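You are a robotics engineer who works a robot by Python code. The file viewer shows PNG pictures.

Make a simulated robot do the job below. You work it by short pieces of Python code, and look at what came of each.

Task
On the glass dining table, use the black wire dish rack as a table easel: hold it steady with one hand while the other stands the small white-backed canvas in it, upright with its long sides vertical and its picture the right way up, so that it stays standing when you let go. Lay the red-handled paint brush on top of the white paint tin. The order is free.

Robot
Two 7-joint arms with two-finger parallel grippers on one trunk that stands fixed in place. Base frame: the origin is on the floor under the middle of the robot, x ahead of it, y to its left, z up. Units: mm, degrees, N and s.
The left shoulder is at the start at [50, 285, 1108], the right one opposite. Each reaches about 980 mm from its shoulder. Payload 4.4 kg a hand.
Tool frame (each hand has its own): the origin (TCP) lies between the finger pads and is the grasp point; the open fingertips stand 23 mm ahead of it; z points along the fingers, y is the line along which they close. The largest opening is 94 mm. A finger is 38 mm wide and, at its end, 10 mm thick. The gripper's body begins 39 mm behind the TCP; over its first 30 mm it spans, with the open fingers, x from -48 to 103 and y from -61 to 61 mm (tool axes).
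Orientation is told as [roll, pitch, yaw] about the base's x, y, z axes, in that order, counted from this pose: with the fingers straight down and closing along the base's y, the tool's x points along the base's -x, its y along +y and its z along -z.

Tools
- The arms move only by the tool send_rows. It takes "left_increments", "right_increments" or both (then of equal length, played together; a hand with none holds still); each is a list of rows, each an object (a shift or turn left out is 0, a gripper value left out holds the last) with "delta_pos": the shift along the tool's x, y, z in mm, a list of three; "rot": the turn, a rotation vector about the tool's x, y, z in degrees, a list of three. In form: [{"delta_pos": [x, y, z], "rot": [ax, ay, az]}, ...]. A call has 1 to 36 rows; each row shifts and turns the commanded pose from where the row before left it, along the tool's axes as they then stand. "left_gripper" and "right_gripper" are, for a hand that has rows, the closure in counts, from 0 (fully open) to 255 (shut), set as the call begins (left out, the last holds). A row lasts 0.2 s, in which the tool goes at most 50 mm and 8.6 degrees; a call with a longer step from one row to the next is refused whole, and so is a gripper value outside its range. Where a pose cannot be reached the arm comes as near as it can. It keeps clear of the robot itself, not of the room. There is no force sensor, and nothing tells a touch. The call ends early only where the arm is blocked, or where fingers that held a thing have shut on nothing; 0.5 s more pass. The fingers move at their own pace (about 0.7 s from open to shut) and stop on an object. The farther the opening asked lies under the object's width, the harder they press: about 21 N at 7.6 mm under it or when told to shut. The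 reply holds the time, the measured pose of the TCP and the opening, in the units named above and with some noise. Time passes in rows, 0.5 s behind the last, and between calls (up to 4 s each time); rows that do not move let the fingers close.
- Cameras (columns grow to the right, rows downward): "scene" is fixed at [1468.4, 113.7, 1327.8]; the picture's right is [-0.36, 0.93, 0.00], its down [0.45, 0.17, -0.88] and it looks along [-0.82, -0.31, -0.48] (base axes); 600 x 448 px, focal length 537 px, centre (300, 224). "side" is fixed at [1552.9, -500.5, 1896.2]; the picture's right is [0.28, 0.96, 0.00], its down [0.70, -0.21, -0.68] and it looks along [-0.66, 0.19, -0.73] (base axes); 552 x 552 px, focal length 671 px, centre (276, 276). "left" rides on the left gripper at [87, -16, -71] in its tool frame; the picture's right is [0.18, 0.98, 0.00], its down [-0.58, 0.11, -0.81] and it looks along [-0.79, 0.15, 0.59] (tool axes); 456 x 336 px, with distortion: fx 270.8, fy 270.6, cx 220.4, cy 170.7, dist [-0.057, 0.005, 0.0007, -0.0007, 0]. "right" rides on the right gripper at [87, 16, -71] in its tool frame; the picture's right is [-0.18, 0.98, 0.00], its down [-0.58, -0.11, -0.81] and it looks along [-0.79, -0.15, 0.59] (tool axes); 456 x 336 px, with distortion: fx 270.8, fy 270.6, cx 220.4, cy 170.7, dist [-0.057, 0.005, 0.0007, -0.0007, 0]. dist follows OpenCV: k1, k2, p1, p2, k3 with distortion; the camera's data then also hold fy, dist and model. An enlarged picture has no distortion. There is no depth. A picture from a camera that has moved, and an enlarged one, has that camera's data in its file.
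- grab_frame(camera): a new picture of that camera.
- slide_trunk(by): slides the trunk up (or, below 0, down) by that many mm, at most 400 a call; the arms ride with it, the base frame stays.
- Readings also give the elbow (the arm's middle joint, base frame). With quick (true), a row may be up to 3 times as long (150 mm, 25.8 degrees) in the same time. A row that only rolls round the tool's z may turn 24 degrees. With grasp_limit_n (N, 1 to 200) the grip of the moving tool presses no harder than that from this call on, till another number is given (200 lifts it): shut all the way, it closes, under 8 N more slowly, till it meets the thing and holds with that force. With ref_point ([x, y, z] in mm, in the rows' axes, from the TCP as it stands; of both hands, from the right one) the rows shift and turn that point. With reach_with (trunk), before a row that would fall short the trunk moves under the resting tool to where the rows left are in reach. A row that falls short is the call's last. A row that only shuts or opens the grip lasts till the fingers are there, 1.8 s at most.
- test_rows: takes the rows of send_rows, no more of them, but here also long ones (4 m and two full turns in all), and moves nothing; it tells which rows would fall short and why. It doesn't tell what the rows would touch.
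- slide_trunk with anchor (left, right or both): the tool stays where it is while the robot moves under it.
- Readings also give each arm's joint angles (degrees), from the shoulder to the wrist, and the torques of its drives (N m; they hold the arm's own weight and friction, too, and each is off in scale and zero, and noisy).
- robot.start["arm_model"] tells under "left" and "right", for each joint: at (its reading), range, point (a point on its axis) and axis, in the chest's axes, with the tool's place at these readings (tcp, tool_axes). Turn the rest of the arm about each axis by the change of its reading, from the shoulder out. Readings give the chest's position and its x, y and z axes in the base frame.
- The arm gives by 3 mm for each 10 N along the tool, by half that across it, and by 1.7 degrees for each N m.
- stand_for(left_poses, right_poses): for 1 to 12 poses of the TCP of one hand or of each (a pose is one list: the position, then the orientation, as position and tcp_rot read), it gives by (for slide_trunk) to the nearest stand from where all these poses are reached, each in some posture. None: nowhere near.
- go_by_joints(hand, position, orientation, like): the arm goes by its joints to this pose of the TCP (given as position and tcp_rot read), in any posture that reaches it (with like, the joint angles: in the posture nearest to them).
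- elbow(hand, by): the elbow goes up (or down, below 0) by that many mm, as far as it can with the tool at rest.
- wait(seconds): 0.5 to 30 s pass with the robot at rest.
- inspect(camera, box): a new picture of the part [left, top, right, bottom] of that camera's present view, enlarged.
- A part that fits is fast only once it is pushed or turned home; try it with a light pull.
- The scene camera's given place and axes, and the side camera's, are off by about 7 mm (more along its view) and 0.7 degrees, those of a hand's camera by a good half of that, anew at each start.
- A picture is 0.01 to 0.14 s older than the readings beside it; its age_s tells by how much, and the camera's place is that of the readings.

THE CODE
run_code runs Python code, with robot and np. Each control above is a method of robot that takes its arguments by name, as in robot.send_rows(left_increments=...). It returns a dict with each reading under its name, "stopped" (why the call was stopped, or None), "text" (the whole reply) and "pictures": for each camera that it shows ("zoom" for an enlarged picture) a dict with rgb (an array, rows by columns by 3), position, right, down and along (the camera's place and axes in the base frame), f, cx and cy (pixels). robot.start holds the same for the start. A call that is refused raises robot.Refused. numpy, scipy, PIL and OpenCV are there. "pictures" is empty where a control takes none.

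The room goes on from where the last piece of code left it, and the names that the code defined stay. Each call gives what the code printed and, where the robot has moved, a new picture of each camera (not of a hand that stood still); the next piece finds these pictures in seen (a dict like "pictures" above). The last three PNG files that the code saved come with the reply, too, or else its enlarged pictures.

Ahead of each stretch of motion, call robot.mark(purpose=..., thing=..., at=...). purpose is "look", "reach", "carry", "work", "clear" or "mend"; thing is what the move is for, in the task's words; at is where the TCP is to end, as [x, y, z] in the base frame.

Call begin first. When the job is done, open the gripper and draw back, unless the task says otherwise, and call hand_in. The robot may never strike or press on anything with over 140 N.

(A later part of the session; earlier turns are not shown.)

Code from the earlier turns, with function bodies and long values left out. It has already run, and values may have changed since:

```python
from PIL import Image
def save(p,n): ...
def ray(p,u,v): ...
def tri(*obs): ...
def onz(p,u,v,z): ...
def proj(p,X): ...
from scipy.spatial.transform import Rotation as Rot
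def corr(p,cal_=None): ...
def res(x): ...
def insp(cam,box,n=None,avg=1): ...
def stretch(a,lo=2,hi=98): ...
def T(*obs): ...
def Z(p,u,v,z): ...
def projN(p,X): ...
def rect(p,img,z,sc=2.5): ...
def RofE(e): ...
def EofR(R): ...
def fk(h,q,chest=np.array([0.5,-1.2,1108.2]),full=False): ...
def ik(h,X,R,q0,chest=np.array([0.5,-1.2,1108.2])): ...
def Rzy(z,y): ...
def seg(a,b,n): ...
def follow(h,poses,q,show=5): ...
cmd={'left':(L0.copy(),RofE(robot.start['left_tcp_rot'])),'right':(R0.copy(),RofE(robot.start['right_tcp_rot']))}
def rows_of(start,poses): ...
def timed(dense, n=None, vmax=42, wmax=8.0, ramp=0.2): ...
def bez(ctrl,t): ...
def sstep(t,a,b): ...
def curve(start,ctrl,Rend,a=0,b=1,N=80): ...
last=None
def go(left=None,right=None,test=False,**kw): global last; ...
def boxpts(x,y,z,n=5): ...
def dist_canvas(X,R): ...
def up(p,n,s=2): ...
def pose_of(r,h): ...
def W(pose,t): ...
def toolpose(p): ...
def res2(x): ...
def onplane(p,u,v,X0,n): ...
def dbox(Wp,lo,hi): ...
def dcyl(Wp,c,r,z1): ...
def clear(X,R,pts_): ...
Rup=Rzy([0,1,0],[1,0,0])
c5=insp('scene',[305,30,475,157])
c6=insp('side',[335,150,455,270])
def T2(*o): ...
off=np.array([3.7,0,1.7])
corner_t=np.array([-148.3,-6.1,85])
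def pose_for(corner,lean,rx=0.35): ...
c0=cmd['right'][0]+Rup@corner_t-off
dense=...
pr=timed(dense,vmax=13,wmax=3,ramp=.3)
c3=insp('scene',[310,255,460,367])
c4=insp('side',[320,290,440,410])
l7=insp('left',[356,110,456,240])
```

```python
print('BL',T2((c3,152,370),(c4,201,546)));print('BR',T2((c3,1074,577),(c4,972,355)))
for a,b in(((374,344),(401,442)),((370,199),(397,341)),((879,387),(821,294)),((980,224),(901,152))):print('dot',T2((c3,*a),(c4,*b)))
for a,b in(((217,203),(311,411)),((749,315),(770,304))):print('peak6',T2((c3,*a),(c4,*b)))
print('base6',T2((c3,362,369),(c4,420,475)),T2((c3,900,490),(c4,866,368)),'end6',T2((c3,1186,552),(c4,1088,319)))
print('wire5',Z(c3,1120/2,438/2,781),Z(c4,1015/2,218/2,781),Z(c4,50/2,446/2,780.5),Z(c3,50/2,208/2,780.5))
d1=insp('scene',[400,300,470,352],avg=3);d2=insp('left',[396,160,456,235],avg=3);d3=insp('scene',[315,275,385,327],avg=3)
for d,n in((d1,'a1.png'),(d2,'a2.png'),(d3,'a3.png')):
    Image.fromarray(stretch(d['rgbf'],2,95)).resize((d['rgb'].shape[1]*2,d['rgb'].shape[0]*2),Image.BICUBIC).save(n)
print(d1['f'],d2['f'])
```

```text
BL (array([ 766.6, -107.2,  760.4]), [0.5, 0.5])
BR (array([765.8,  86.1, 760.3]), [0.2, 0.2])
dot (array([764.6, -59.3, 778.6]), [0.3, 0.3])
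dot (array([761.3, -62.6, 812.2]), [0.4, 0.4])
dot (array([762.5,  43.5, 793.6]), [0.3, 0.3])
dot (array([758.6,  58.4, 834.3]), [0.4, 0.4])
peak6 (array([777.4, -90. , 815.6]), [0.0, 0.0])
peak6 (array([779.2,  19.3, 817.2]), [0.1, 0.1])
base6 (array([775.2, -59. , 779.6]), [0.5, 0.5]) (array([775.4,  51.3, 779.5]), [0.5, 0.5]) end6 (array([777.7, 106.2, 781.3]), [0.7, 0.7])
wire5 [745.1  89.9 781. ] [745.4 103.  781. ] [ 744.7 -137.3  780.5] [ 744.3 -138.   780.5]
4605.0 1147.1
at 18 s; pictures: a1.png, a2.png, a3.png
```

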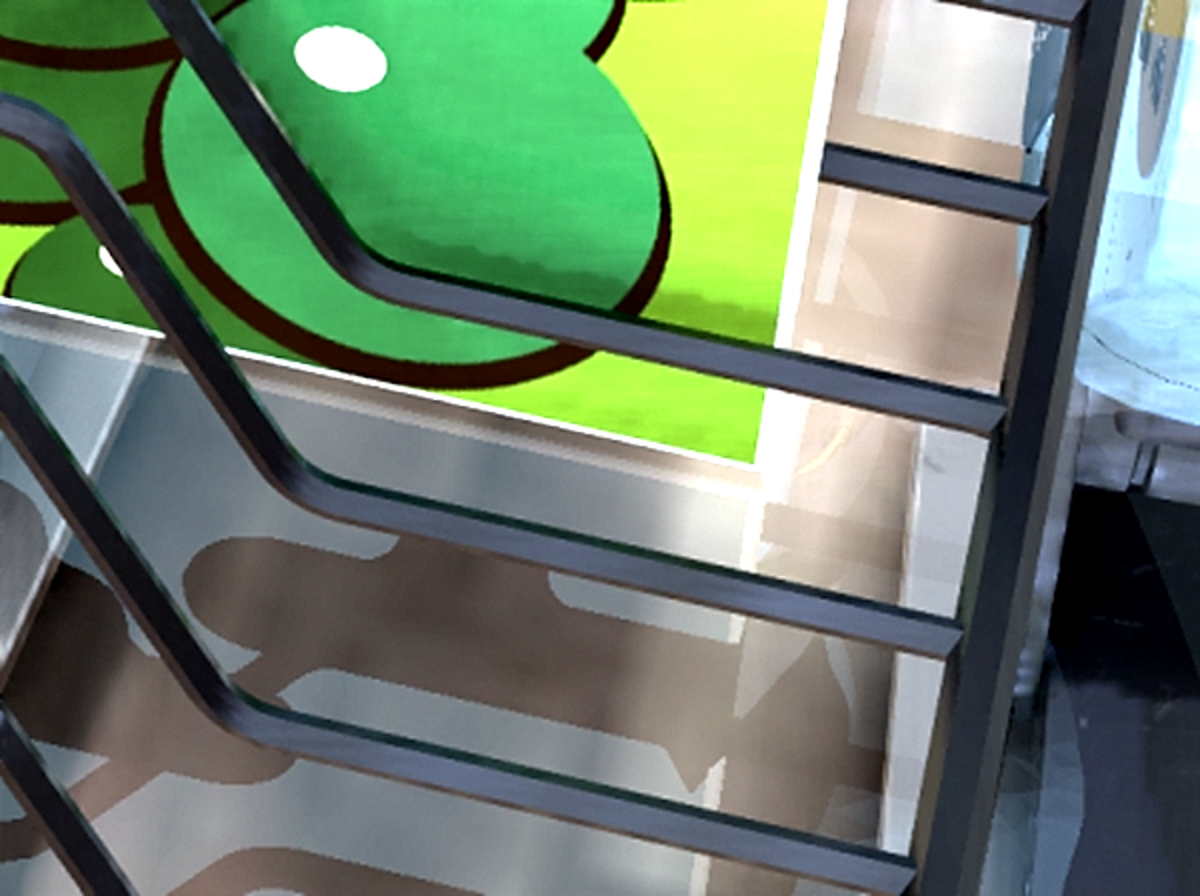

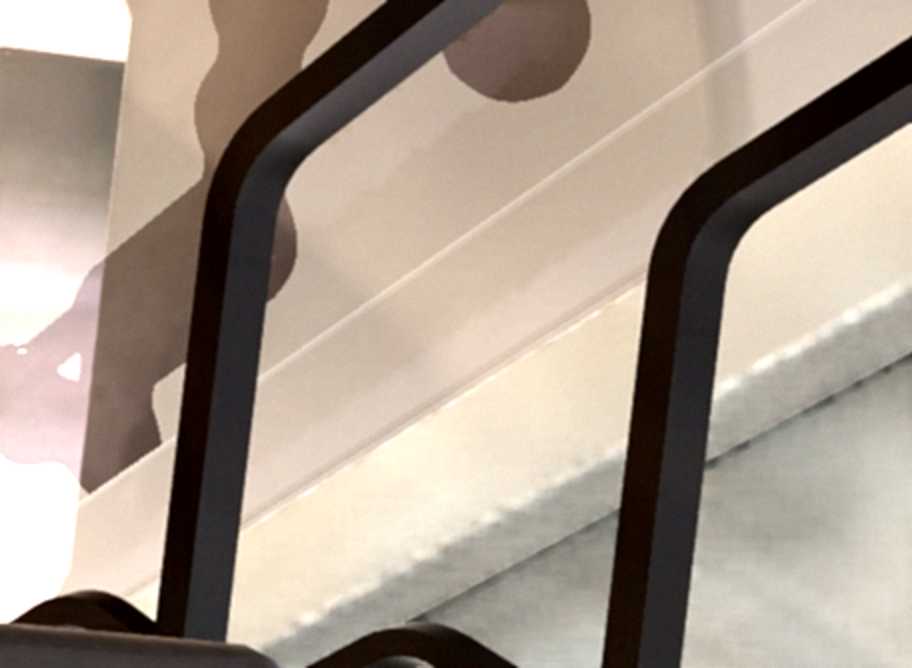

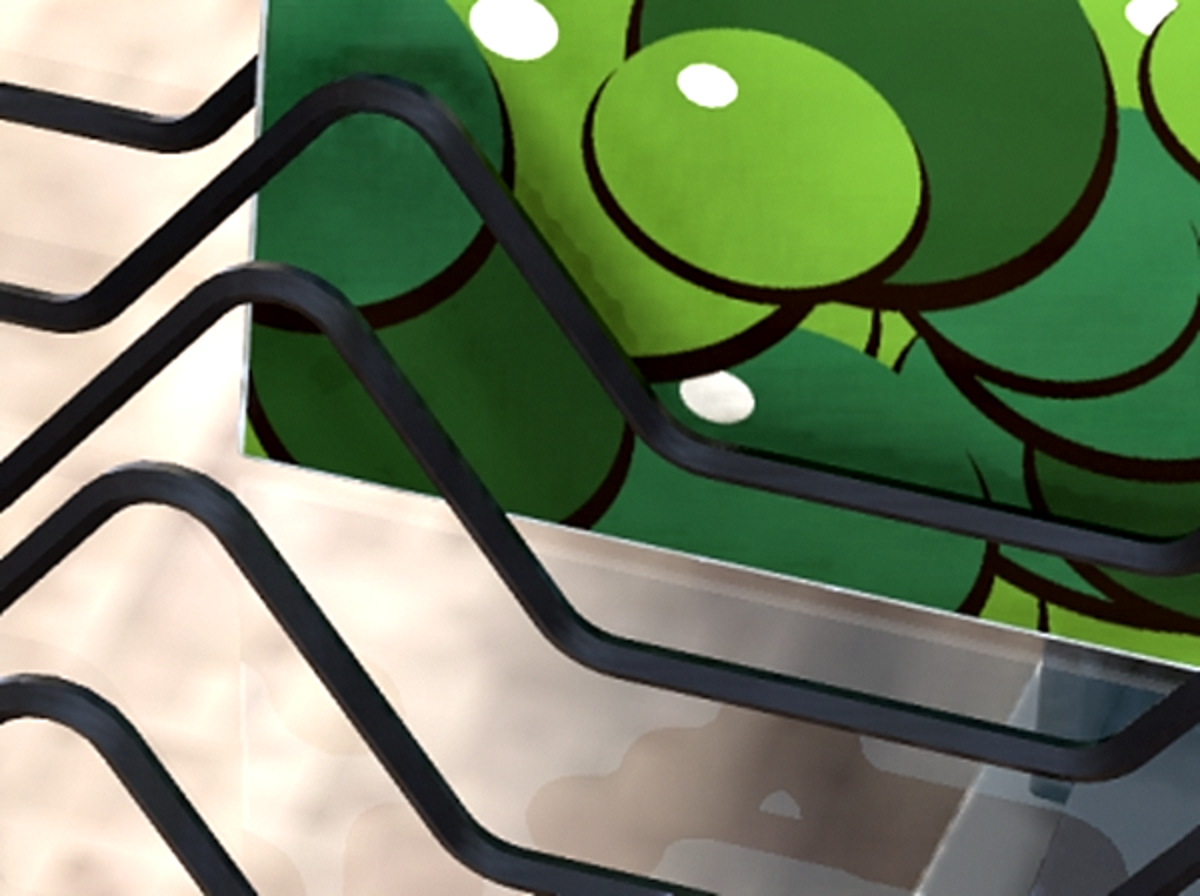

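```python
X,R=cmd['right'];X=X+[-2,0,-0.2]
robot.mark(purpose='carry',thing='small white-backed canvas',at=[float(x) for x in X])
go(None,[(X,R)]);
robot.mark(purpose='clear',thing='small white-backed canvas',at=[float(x) for x in X])
go(None,[(X,R)],right_gripper=60);
c3=insp('scene',[310,255,460,367]);up(c3,'a1.png')
c5=insp('scene',[320,100,490,227]);up(c5,'a2.png')
c6=insp('side',[335,190,455,310]);up(c6,'a3.png')
```

```text
time_s: 18.1
left_position: [589.5, 58.6, 791.9]
left_tcp_rot: [-0.1, 0.0, -90.0]
left_gripper_width: 5.6
left_joint angles: [73.5, 21.9, -89.1, 90.5, 74.7, -85.0, -20.8]
left_joint torques: [28.68, -1.94, 12.01, 2.33, -0.12, -0.31, -0.12]
left_elbow: [432.4, 418.6, 996.0]
right_position: [749.0, -95.2, 907.3]
right_tcp_rot: [92.6, 84.2, 2.5]
right_gripper_width: 11.2
right_joint angles: [65.4, 26.2, -72.3, 60.7, -18.4, 58.0, -102.4]
right_joint torques: [29.63, 1.23, 8.68, 4.6, 0.66, 0.31, 0.31]
right_elbow: [401.6, -453.3, 954.4]
right joints allow a turn about the tool's z of: [310.0, -80.0]
trunk travel left (down, up): [-187.0, 376.0]
chest position: [0.5, 0.8, 1108.0]
chest axes: [[1.0, 0.0, 0.0003], [0.0, 1.0, 0.0], [-0.0003, 0.0, 1.0]] | stopped None
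right err [ 1.1 -0.3  1.3] [-0.09 -0.49 -0.12]
time_s: 19.1
left_position: [589.7, 58.6, 791.9]
left_tcp_rot: [-0.1, 0.0, -89.9]
left_gripper_width: 5.6
left_joint angles: [73.5, 21.9, -89.1, 90.5, 74.7, -85.0, -20.7]
left_joint torques: [28.22, -2.03, 12.11, 1.96, -0.1, -0.28, -0.23]
left_elbow: [432.4, 418.6, 996.0]
right_position: [748.5, -95.1, 906.9]
right_tcp_rot: [96.0, 84.6, 6.2]
right_gripper_width: 71.4
right_joint angles: [65.1, 26.1, -72.2, 60.7, -18.2, 58.2, -102.3]
right_joint torques: [33.05, 1.05, 10.58, 4.5, 0.88, 0.01, 0.0]
right_elbow: [403.1, -454.4, 949.1]
right joints allow a turn about the tool's z of: [310.0, -80.0]
trunk travel left (down, up): [-187.0, 376.0]
chest position: [0.7, 0.8, 1108.0]
chest axes: [[1.0, 0.0, -0.0001], [0.0, 1.0, 0.0], [0.0001, 0.0, 1.0]] | stopped None
right err [ 0.6 -0.2  0.9] [ 0.22 -0.07  0.19]
at 19 s; pictures: scene, right, side, a1.png, a2.png, a3.png
```

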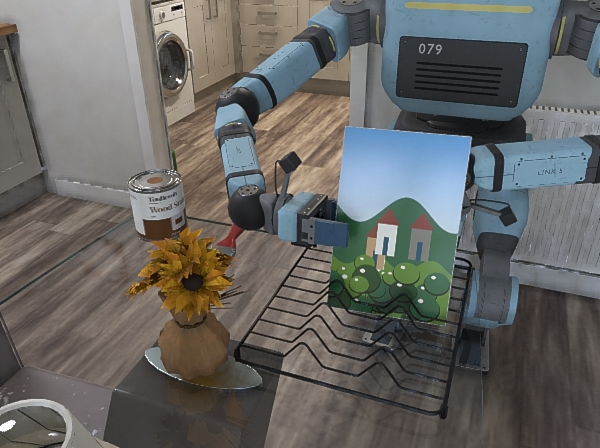

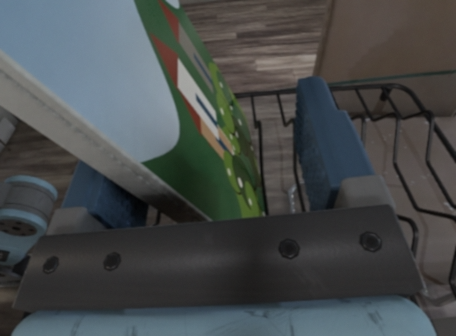

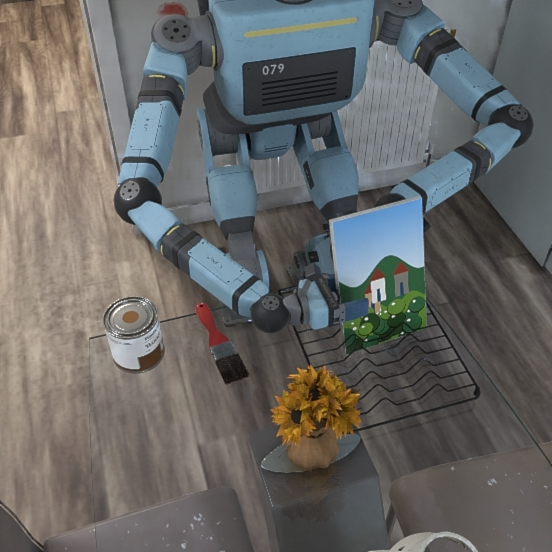

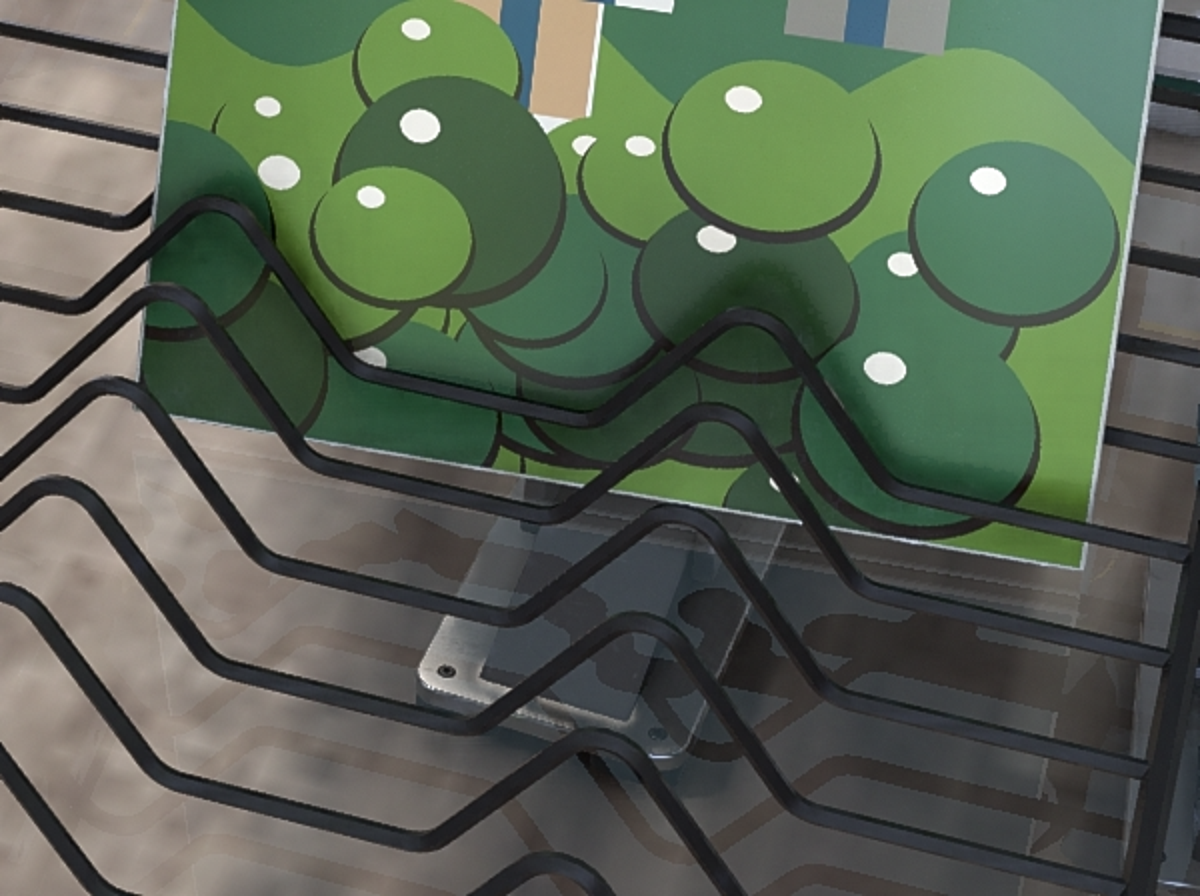

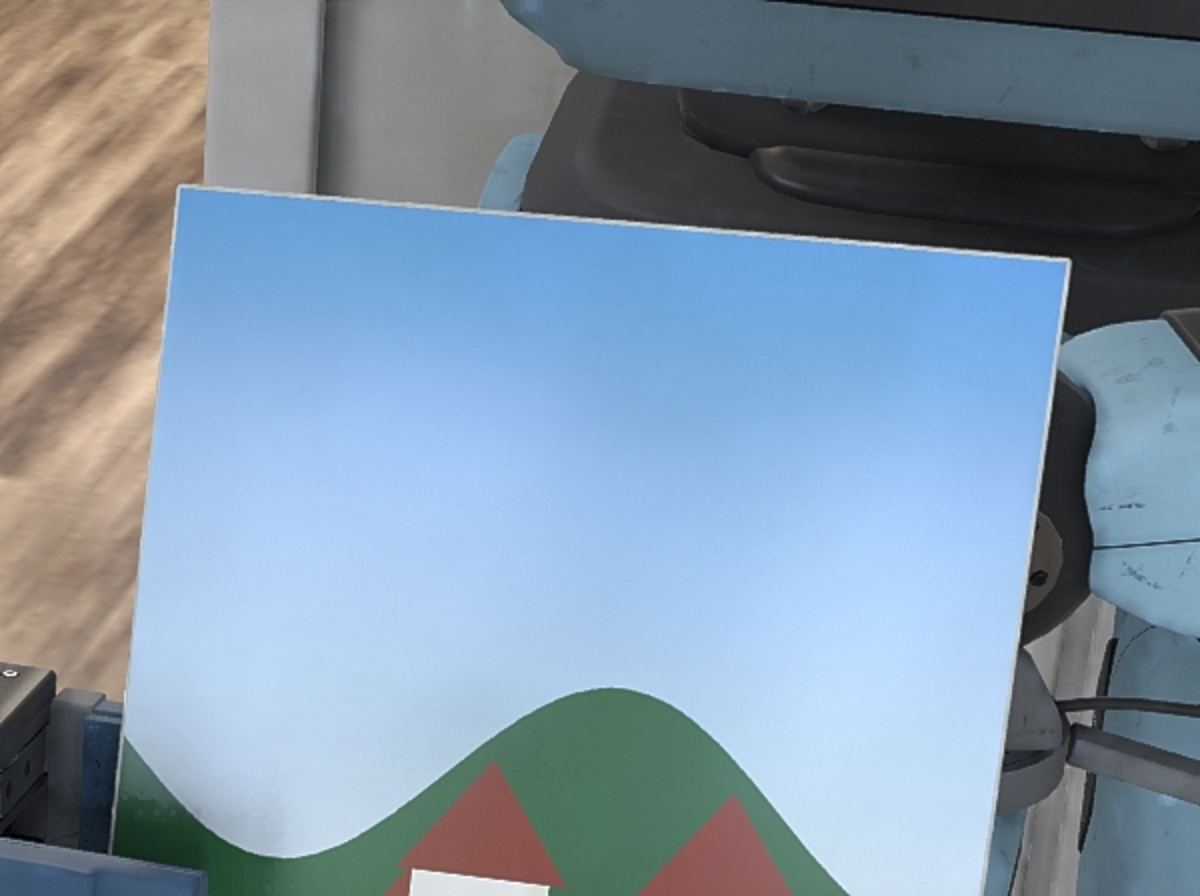

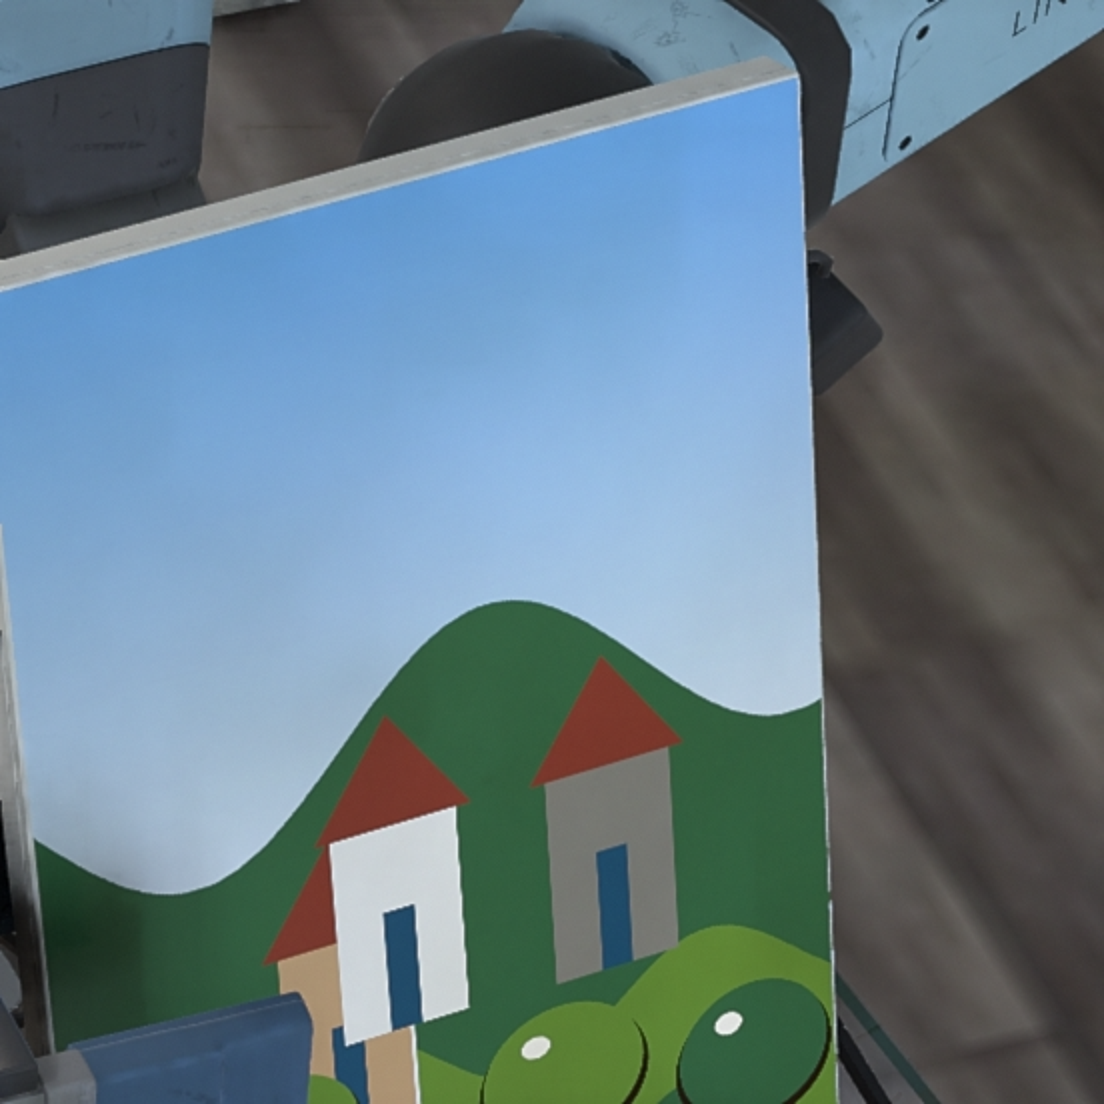

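```python
c4=insp('side',[320,290,440,410]);up(c4,'a1.png')
c7=insp('side',[290,200,410,320]);up(c7,'a2.png')
k5=insp('right',[20,70,280,262]);up(k5,'a3.png')
print('TR',T2((c5,1067,262),(c6,797,78)))
print('roof1',T2((c5,496,762),(c6,384,715)),'roof2',T2((c5,736,794),(c6,601,656)))
```

```text
TR (array([ 658. ,   77.6, 1039.7]), [0.6, 0.6])
roof1 (array([711. , -25.7, 927.2]), [0.4, 0.4]) roof2 (array([707.2,  27.4, 926.7]), [0.5, 0.5])
at 19 s; pictures: a1.png, a2.png, a3.png
```

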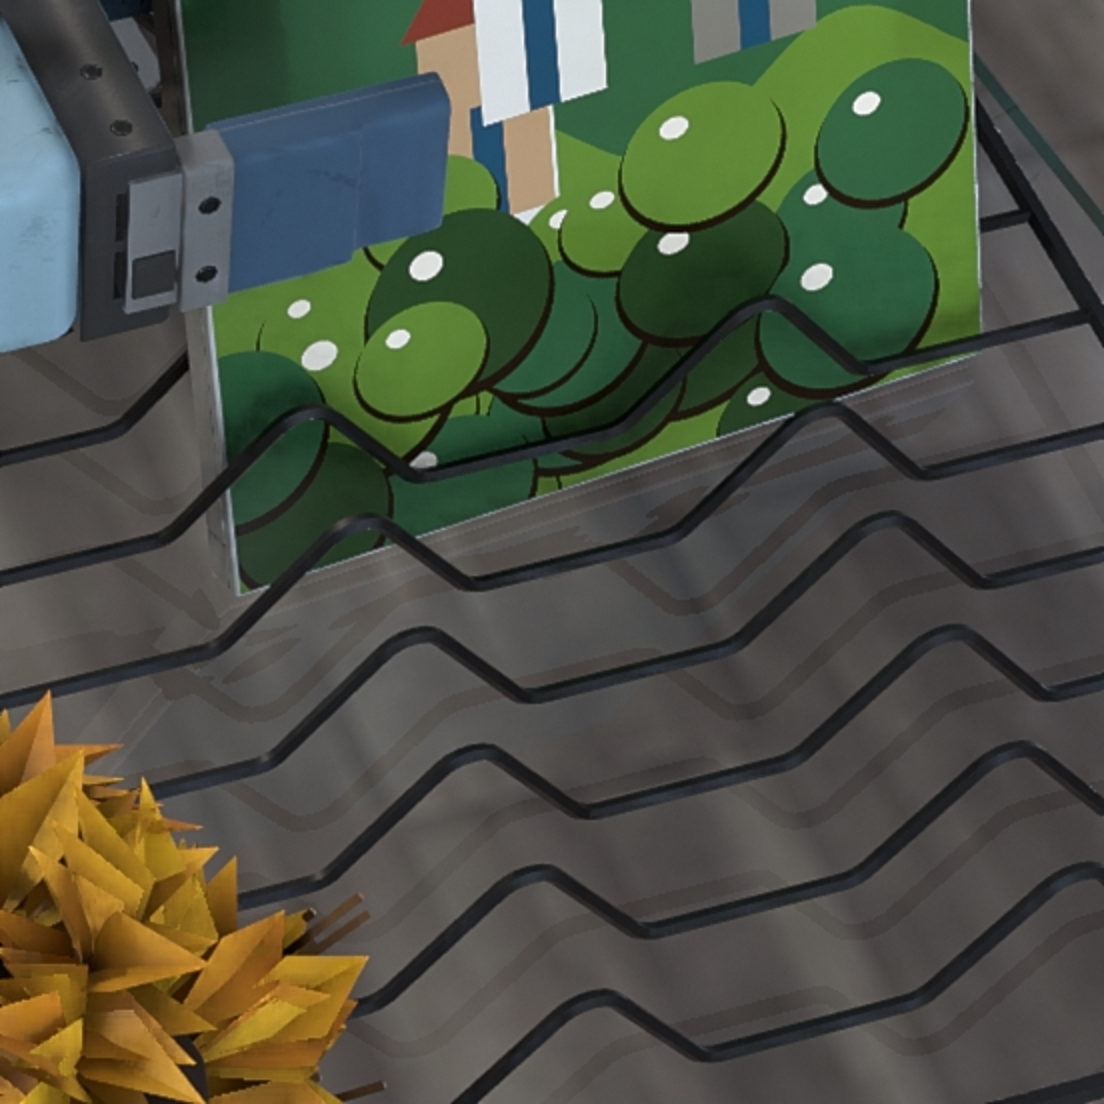

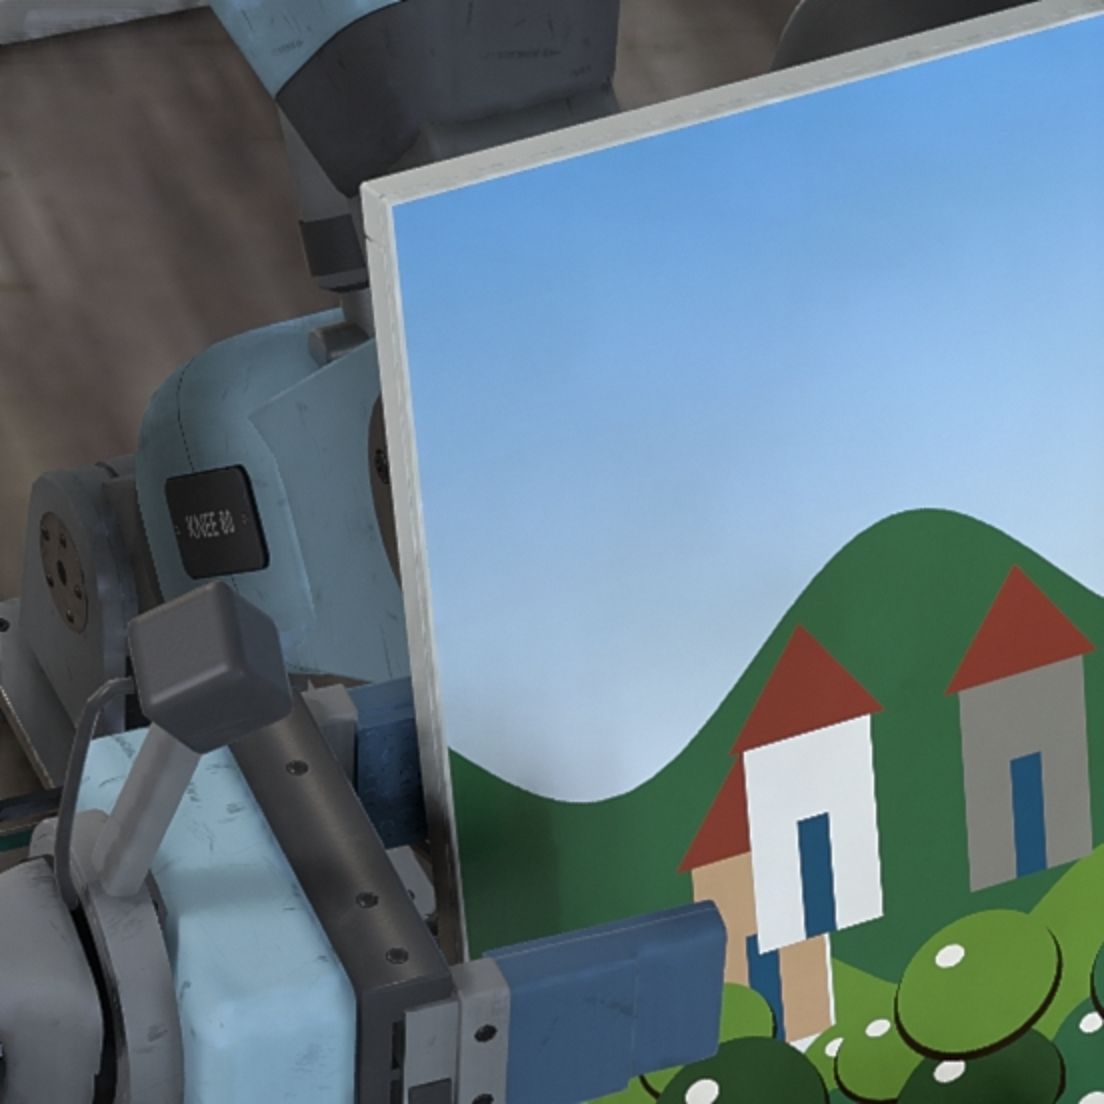

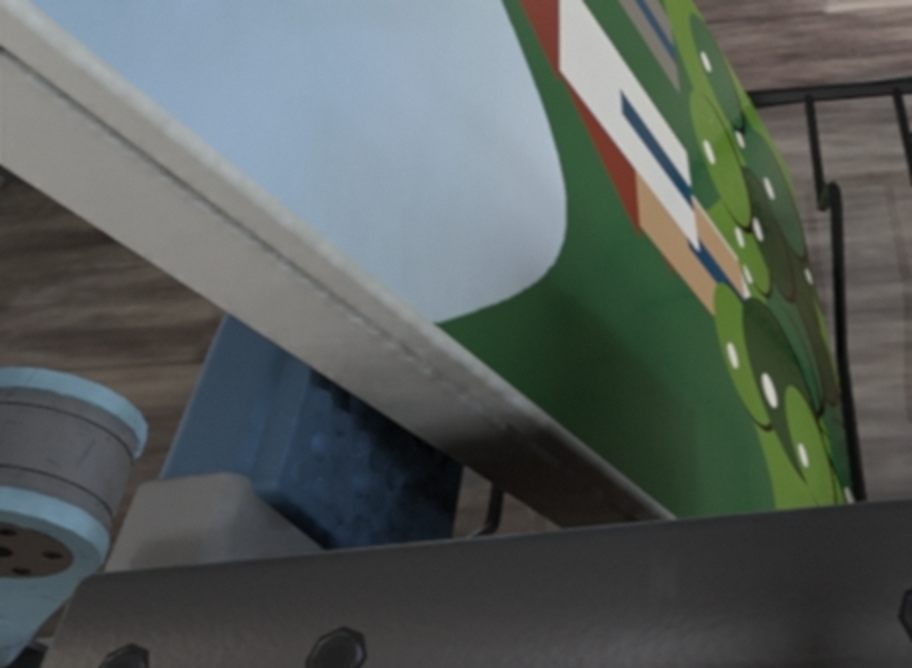

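```python
BL=T2((c3,133,408),(c4,238,596))[0];BR=T2((c3,1083,569),(c4,983,352))[0];TL=T2((c5,180,188),(c7,394,206))[0];TR=T2((c5,1067,262),(c6,797,78))[0]
print(BL,BR,TL,TR)
upv=(TL+TR-BL-BR);upv/=np.linalg.norm(upv);ac=(BR+TR-BL-TL);ac/=np.linalg.norm(ac);print(np.degrees(np.arccos(upv[2])),upv,ac)
print('edge mid',(BL+TL)/2)
print(cmd['right'])
```

```text
[ 784.7 -105.4  763.9] [767.8  87.5 763.9] [ 675.5 -114.2 1040.2] [ 658.    77.6 1039.7]
21.708031736371336 [-0.36853592 -0.03146859  0.92908073] [-0.08906488  0.99602499 -0.00129455]
edge mid [ 730.1  -109.8   902.05]
(array([747.92357991, -94.9043216 , 906.00966586]), array([[-9.23688640e-02,  9.95724698e-01, -5.64256300e-04],
       [-6.10861439e-03,  2.77555756e-17,  9.99981342e-01],
       [ 9.95706120e-01,  9.23705874e-02,  6.08249822e-03]]))
at 19 s; pictures: none, as the robot has not moved
```

```python
X,R=cmd['right']
robot.mark(purpose='mend',thing='small white-backed canvas',at=[float(x) for x in X])
go(None,[(X,R)],right_gripper=255);
c3=insp('scene',[310,255,460,367]);up(c3,'a1.png')
c4=insp('side',[320,290,440,410]);up(c4,'a2.png')
c5=insp('scene',[320,100,490,227]);c6=insp('side',[335,190,455,310])
Image.fromarray(np.hstack([c5['rgb'],c6['rgb'][:448]])).save('a3.png')
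```

```text
time_s: 20.1
left_position: [589.6, 58.6, 791.9]
left_tcp_rot: [-0.1, 0.0, -89.9]
left_gripper_width: 5.6
left_joint angles: [73.4, 21.9, -89.1, 90.5, 74.7, -85.0, -20.7]
left_joint torques: [27.79, -0.82, 12.13, 2.45, -0.06, -0.35, -0.24]
left_elbow: [432.4, 418.6, 996.0]
right_position: [747.6, -96.1, 907.3]
right_tcp_rot: [97.0, 84.3, 7.1]
right_gripper_width: 11.1
right_joint angles: [65.1, 26.1, -72.1, 60.7, -18.2, 58.2, -102.4]
right_joint torques: [31.38, 2.0, 9.02, 4.95, 0.4, 0.0, 0.12]
right_elbow: [403.1, -454.4, 949.1]
right joints allow a turn about the tool's z of: [310.0, -80.0]
trunk travel left (down, up): [-187.0, 376.0]
chest position: [0.6, 0.8, 1108.0]
chest axes: [[1.0, 0.0, 0.0002], [0.0, 1.0, 0.0], [-0.0002, 0.0, 1.0]] | stopped None
right err [-0.3 -1.2  1.3] [ 0.35 -0.36  0.1 ]
at 20 s; pictures: scene, right, side, a1.png, a2.png, a3.png
```

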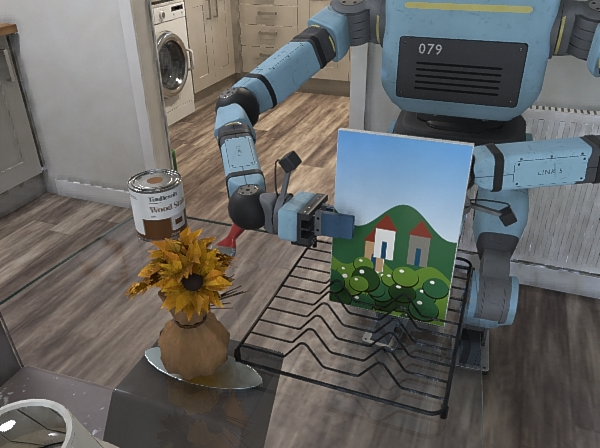

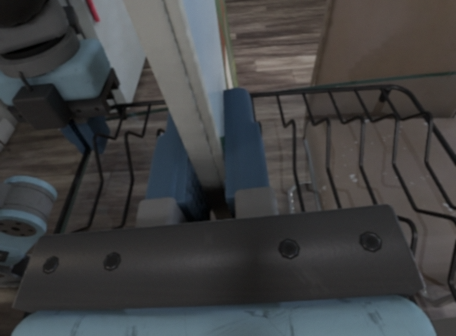

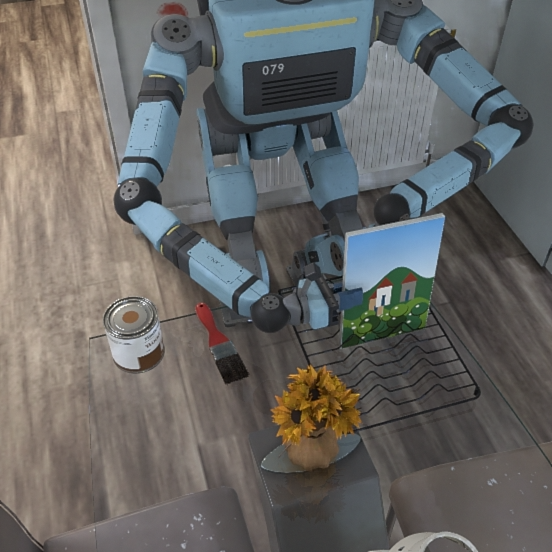

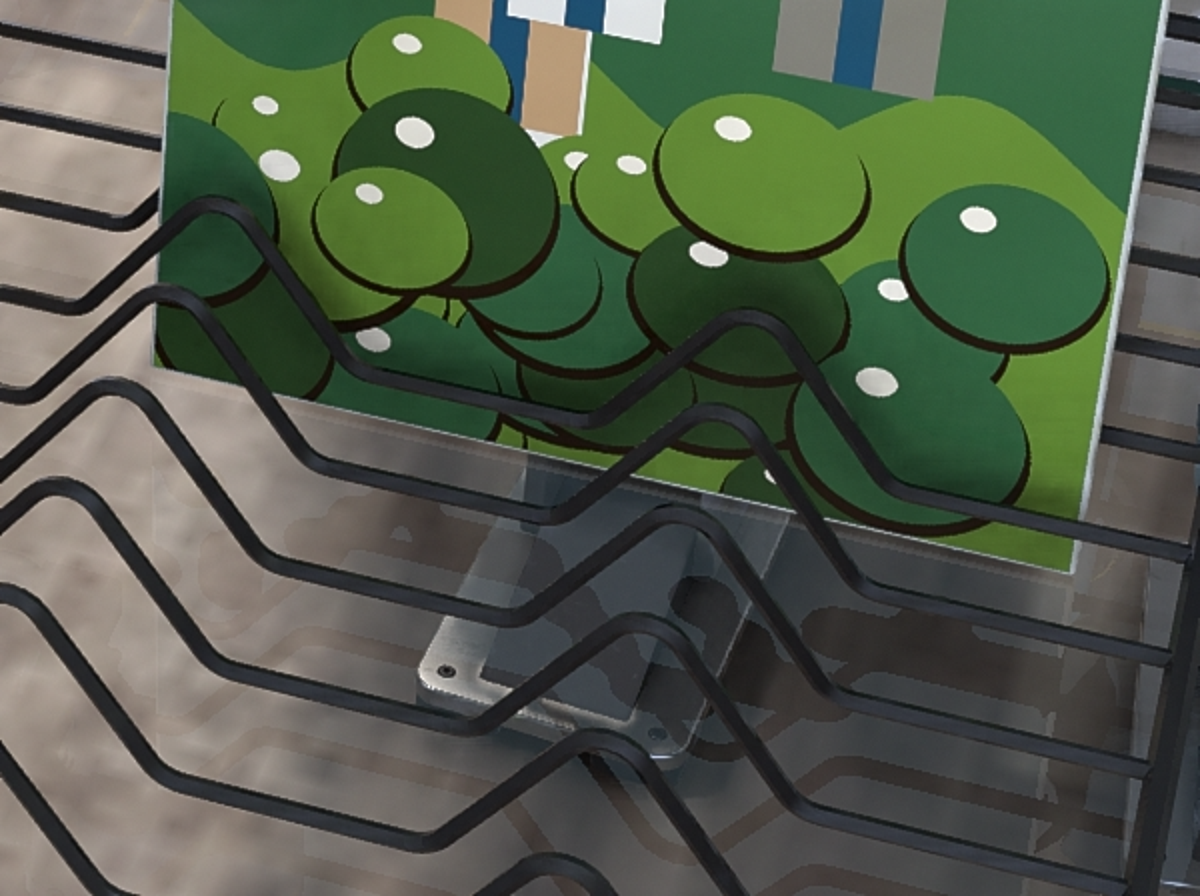

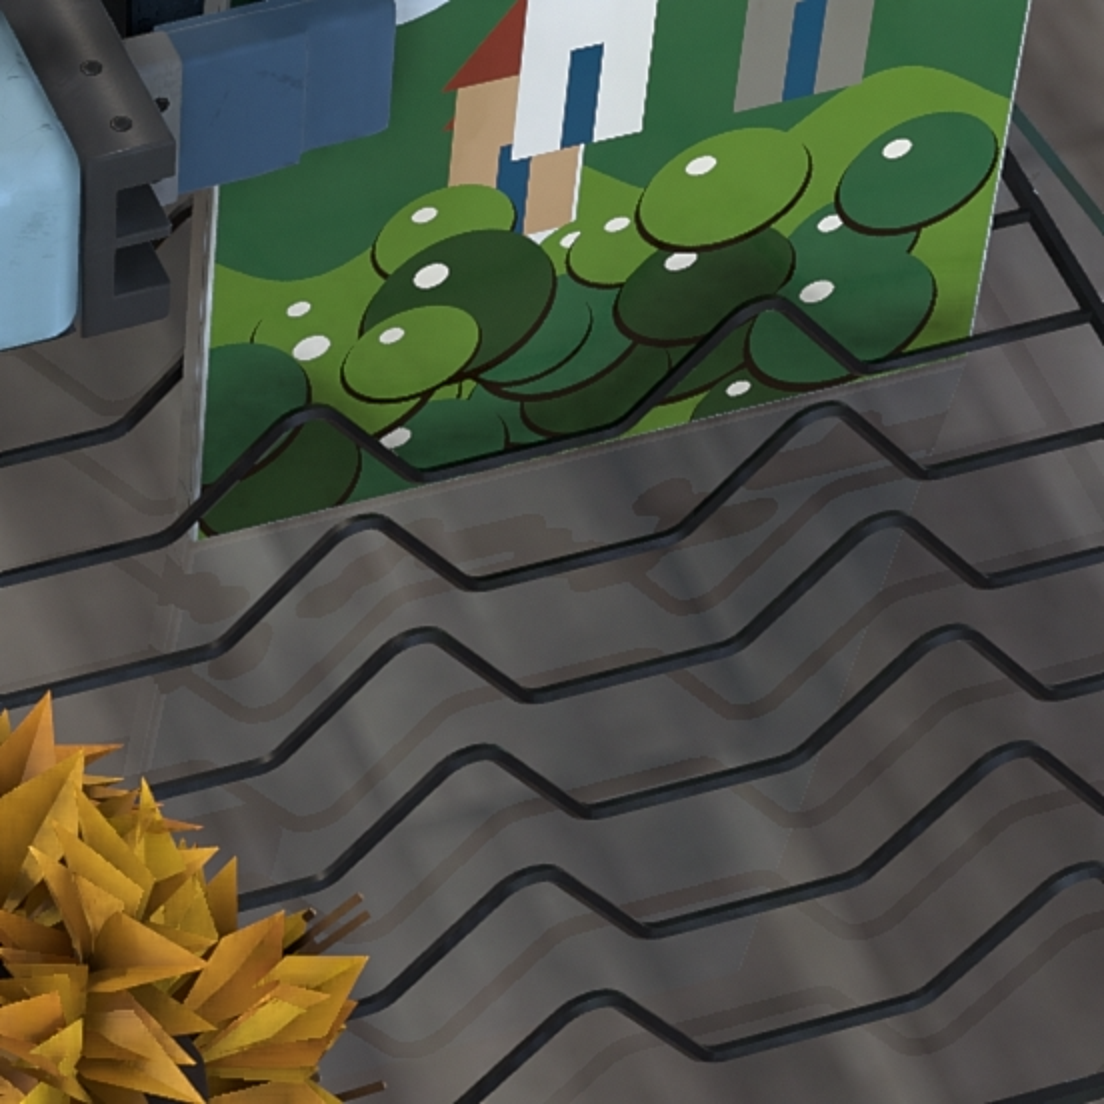

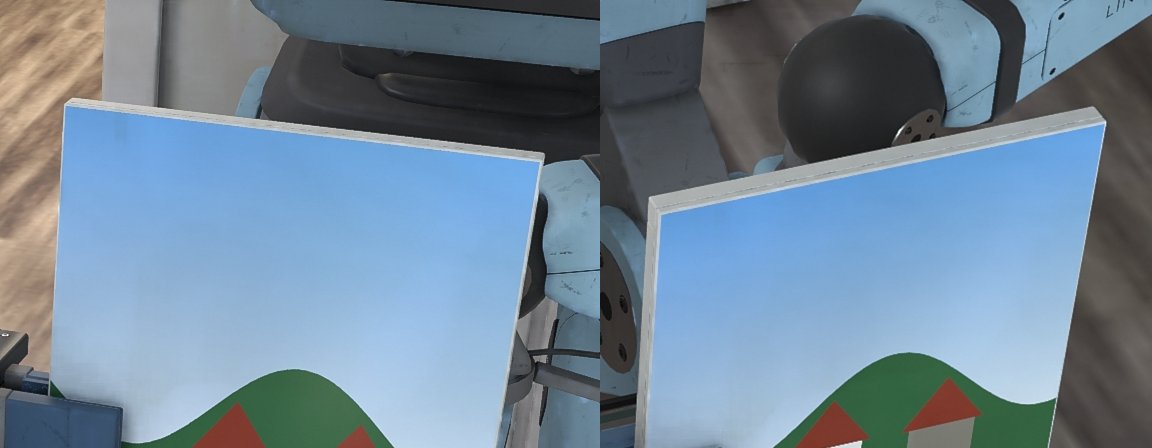

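```python
BL=T2((c3,151,365),(c4,196,541))[0];BR=T2((c3,1072,573),(c4,968,351))[0];TL=T((c5,65,105),(c6,60,213))[0];TR=T((c5,540,161),(c6,505,124))[0]
print(BL,BR,TL,TR)
upv=(TL+TR-BL-BR);upv/=np.linalg.norm(upv);ac=(BR+TR-BL-TL);ac/=np.linalg.norm(ac);print(np.degrees(np.arccos(upv[2])),upv,ac)
Xm,Rm=pose_of(last,'right')
offm=np.array([3.1,0,3.6])  # measured minus triangulated
ft=Rm.T@((BL+BR)/2+offm-Xm);print('front bottom edge in tool',ft.round(1),'up',(Rm.T@upv).round(4),'across',(Rm.T@ac).round(4))
print('wire6',[Z(c4,u/2,v/2,780.6) for u,v in((20,576),(140,545),(470,466),(580,440),(930,355),(1060,325))])
print('wire6',[Z(c3,u/2,v/2,780.6) for u,v in((20,296),(420,384),(560,412),(960,505),(1150,545))])
```

```text
[ 765.1 -107.8  760.5] [764.5  85.6 760.3] [ 734.3 -107.6 1055.3] [ 735.4   85.6 1055.2]
5.800076189161854 [-1.01057057e-01  3.37419221e-04  9.94880574e-01] [ 1.29332496e-03  9.99998863e-01 -7.75994979e-04]
front bottom edge in tool [-145.6    6.2   83.2] up [ 0.9999 -0.0025  0.0126] across [-0.0132  0.0023  0.9999]
wire6 [array([ 777.6, -156.2,  780.6]), array([ 777. , -127.5,  780.6]), array([777.2, -48. , 780.6]), array([777.4, -21.1, 780.6]), array([777.3,  66.2, 780.6]), array([777.7,  98.9, 780.6])]
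wire6 [array([ 776.7, -133.1,  780.6]), array([776.4, -46. , 780.6]), array([775.4, -17. , 780.6]), array([776.7,  63.5, 780.6]), array([776.1,  99.8, 780.6])]
at 20 s; pictures: none, as the robot has not moved
```

```python
off2=np.array([3.1,0,2.0])
def pose2(edge,lean,rx):
    R=Rot.from_euler('y',-lean,degrees=True).as_matrix()@Rot.from_euler('x',rx,degrees=True).as_matrix()@Rup
    return np.array(edge)+off2-R@ft,R
e0=cmd['right'][0]+cmd['right'][1]@ft-off2;print(e0)
dense=[pose2(bez([e0,e0+[1,0,8],[771.6,-35,768],[771.6,-35,759.2]],t),5.3-8.5*sstep(t,.05,.9),.35+.4*sstep(t,0,.3)) for t in np.linspace(0,1,60)]
pr=timed(dense,vmax=7,wmax=2,ramp=.3);print(len(pr))
robot.mark(purpose='mend',thing='small white-backed canvas',at=[float(x) for x in pr[-1][0]])
go(None,pr);
def shots():
    global c3,c4,c5,c6
    c3=insp('scene',[295,255,445,367]);up(c3,'a1.png')
    c4=insp('side',[320,290,440,410]);up(c4,'a2.png')
    c5=insp('scene',[295,110,465,237]);c6=insp('side',[335,200,455,320])
    Image.fromarray(np.hstack([c5['rgb'],c6['rgb'][:448]])).save('a3.png')
shots()
```

```text
[764.37391231 -10.80477876 760.07554414]
9
time_s: 22.2
left_position: [589.7, 58.6, 791.9]
left_tcp_rot: [-0.1, 0.0, -89.9]
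left_gripper_width: 5.6
left_joint angles: [73.5, 21.9, -89.1, 90.5, 74.7, -85.0, -20.7]
left_joint torques: [26.73, -2.12, 11.58, 2.39, -0.14, -0.23, -0.22]
left_elbow: [432.4, 418.6, 996.0]
right_position: [777.3, -120.3, 908.0]
right_tcp_rot: [-105.5, 86.8, 164.4]
right_gripper_width: 11.4
right_joint angles: [67.2, 24.0, -72.8, 51.8, -16.5, 64.4, -95.2]
right_joint torques: [32.85, 1.05, 8.36, 3.93, 0.57, -0.06, -0.03]
right_elbow: [411.8, -438.6, 962.5]
right joints allow a turn about the tool's z of: [290.0, -90.0]
trunk travel left (down, up): [-187.0, 376.0]
chest position: [0.6, 0.8, 1108.0]
chest axes: [[1.0, 0.0, 0.0001], [0.0, 1.0, 0.0], [-0.0001, 0.0, 1.0]] | stopped None
right err [ 0.7 -0.2  2.1] [ 0.11 -0.12 -0.08]
at 22 s; pictures: scene, right, side, a1.png, a2.png, a3.png
```

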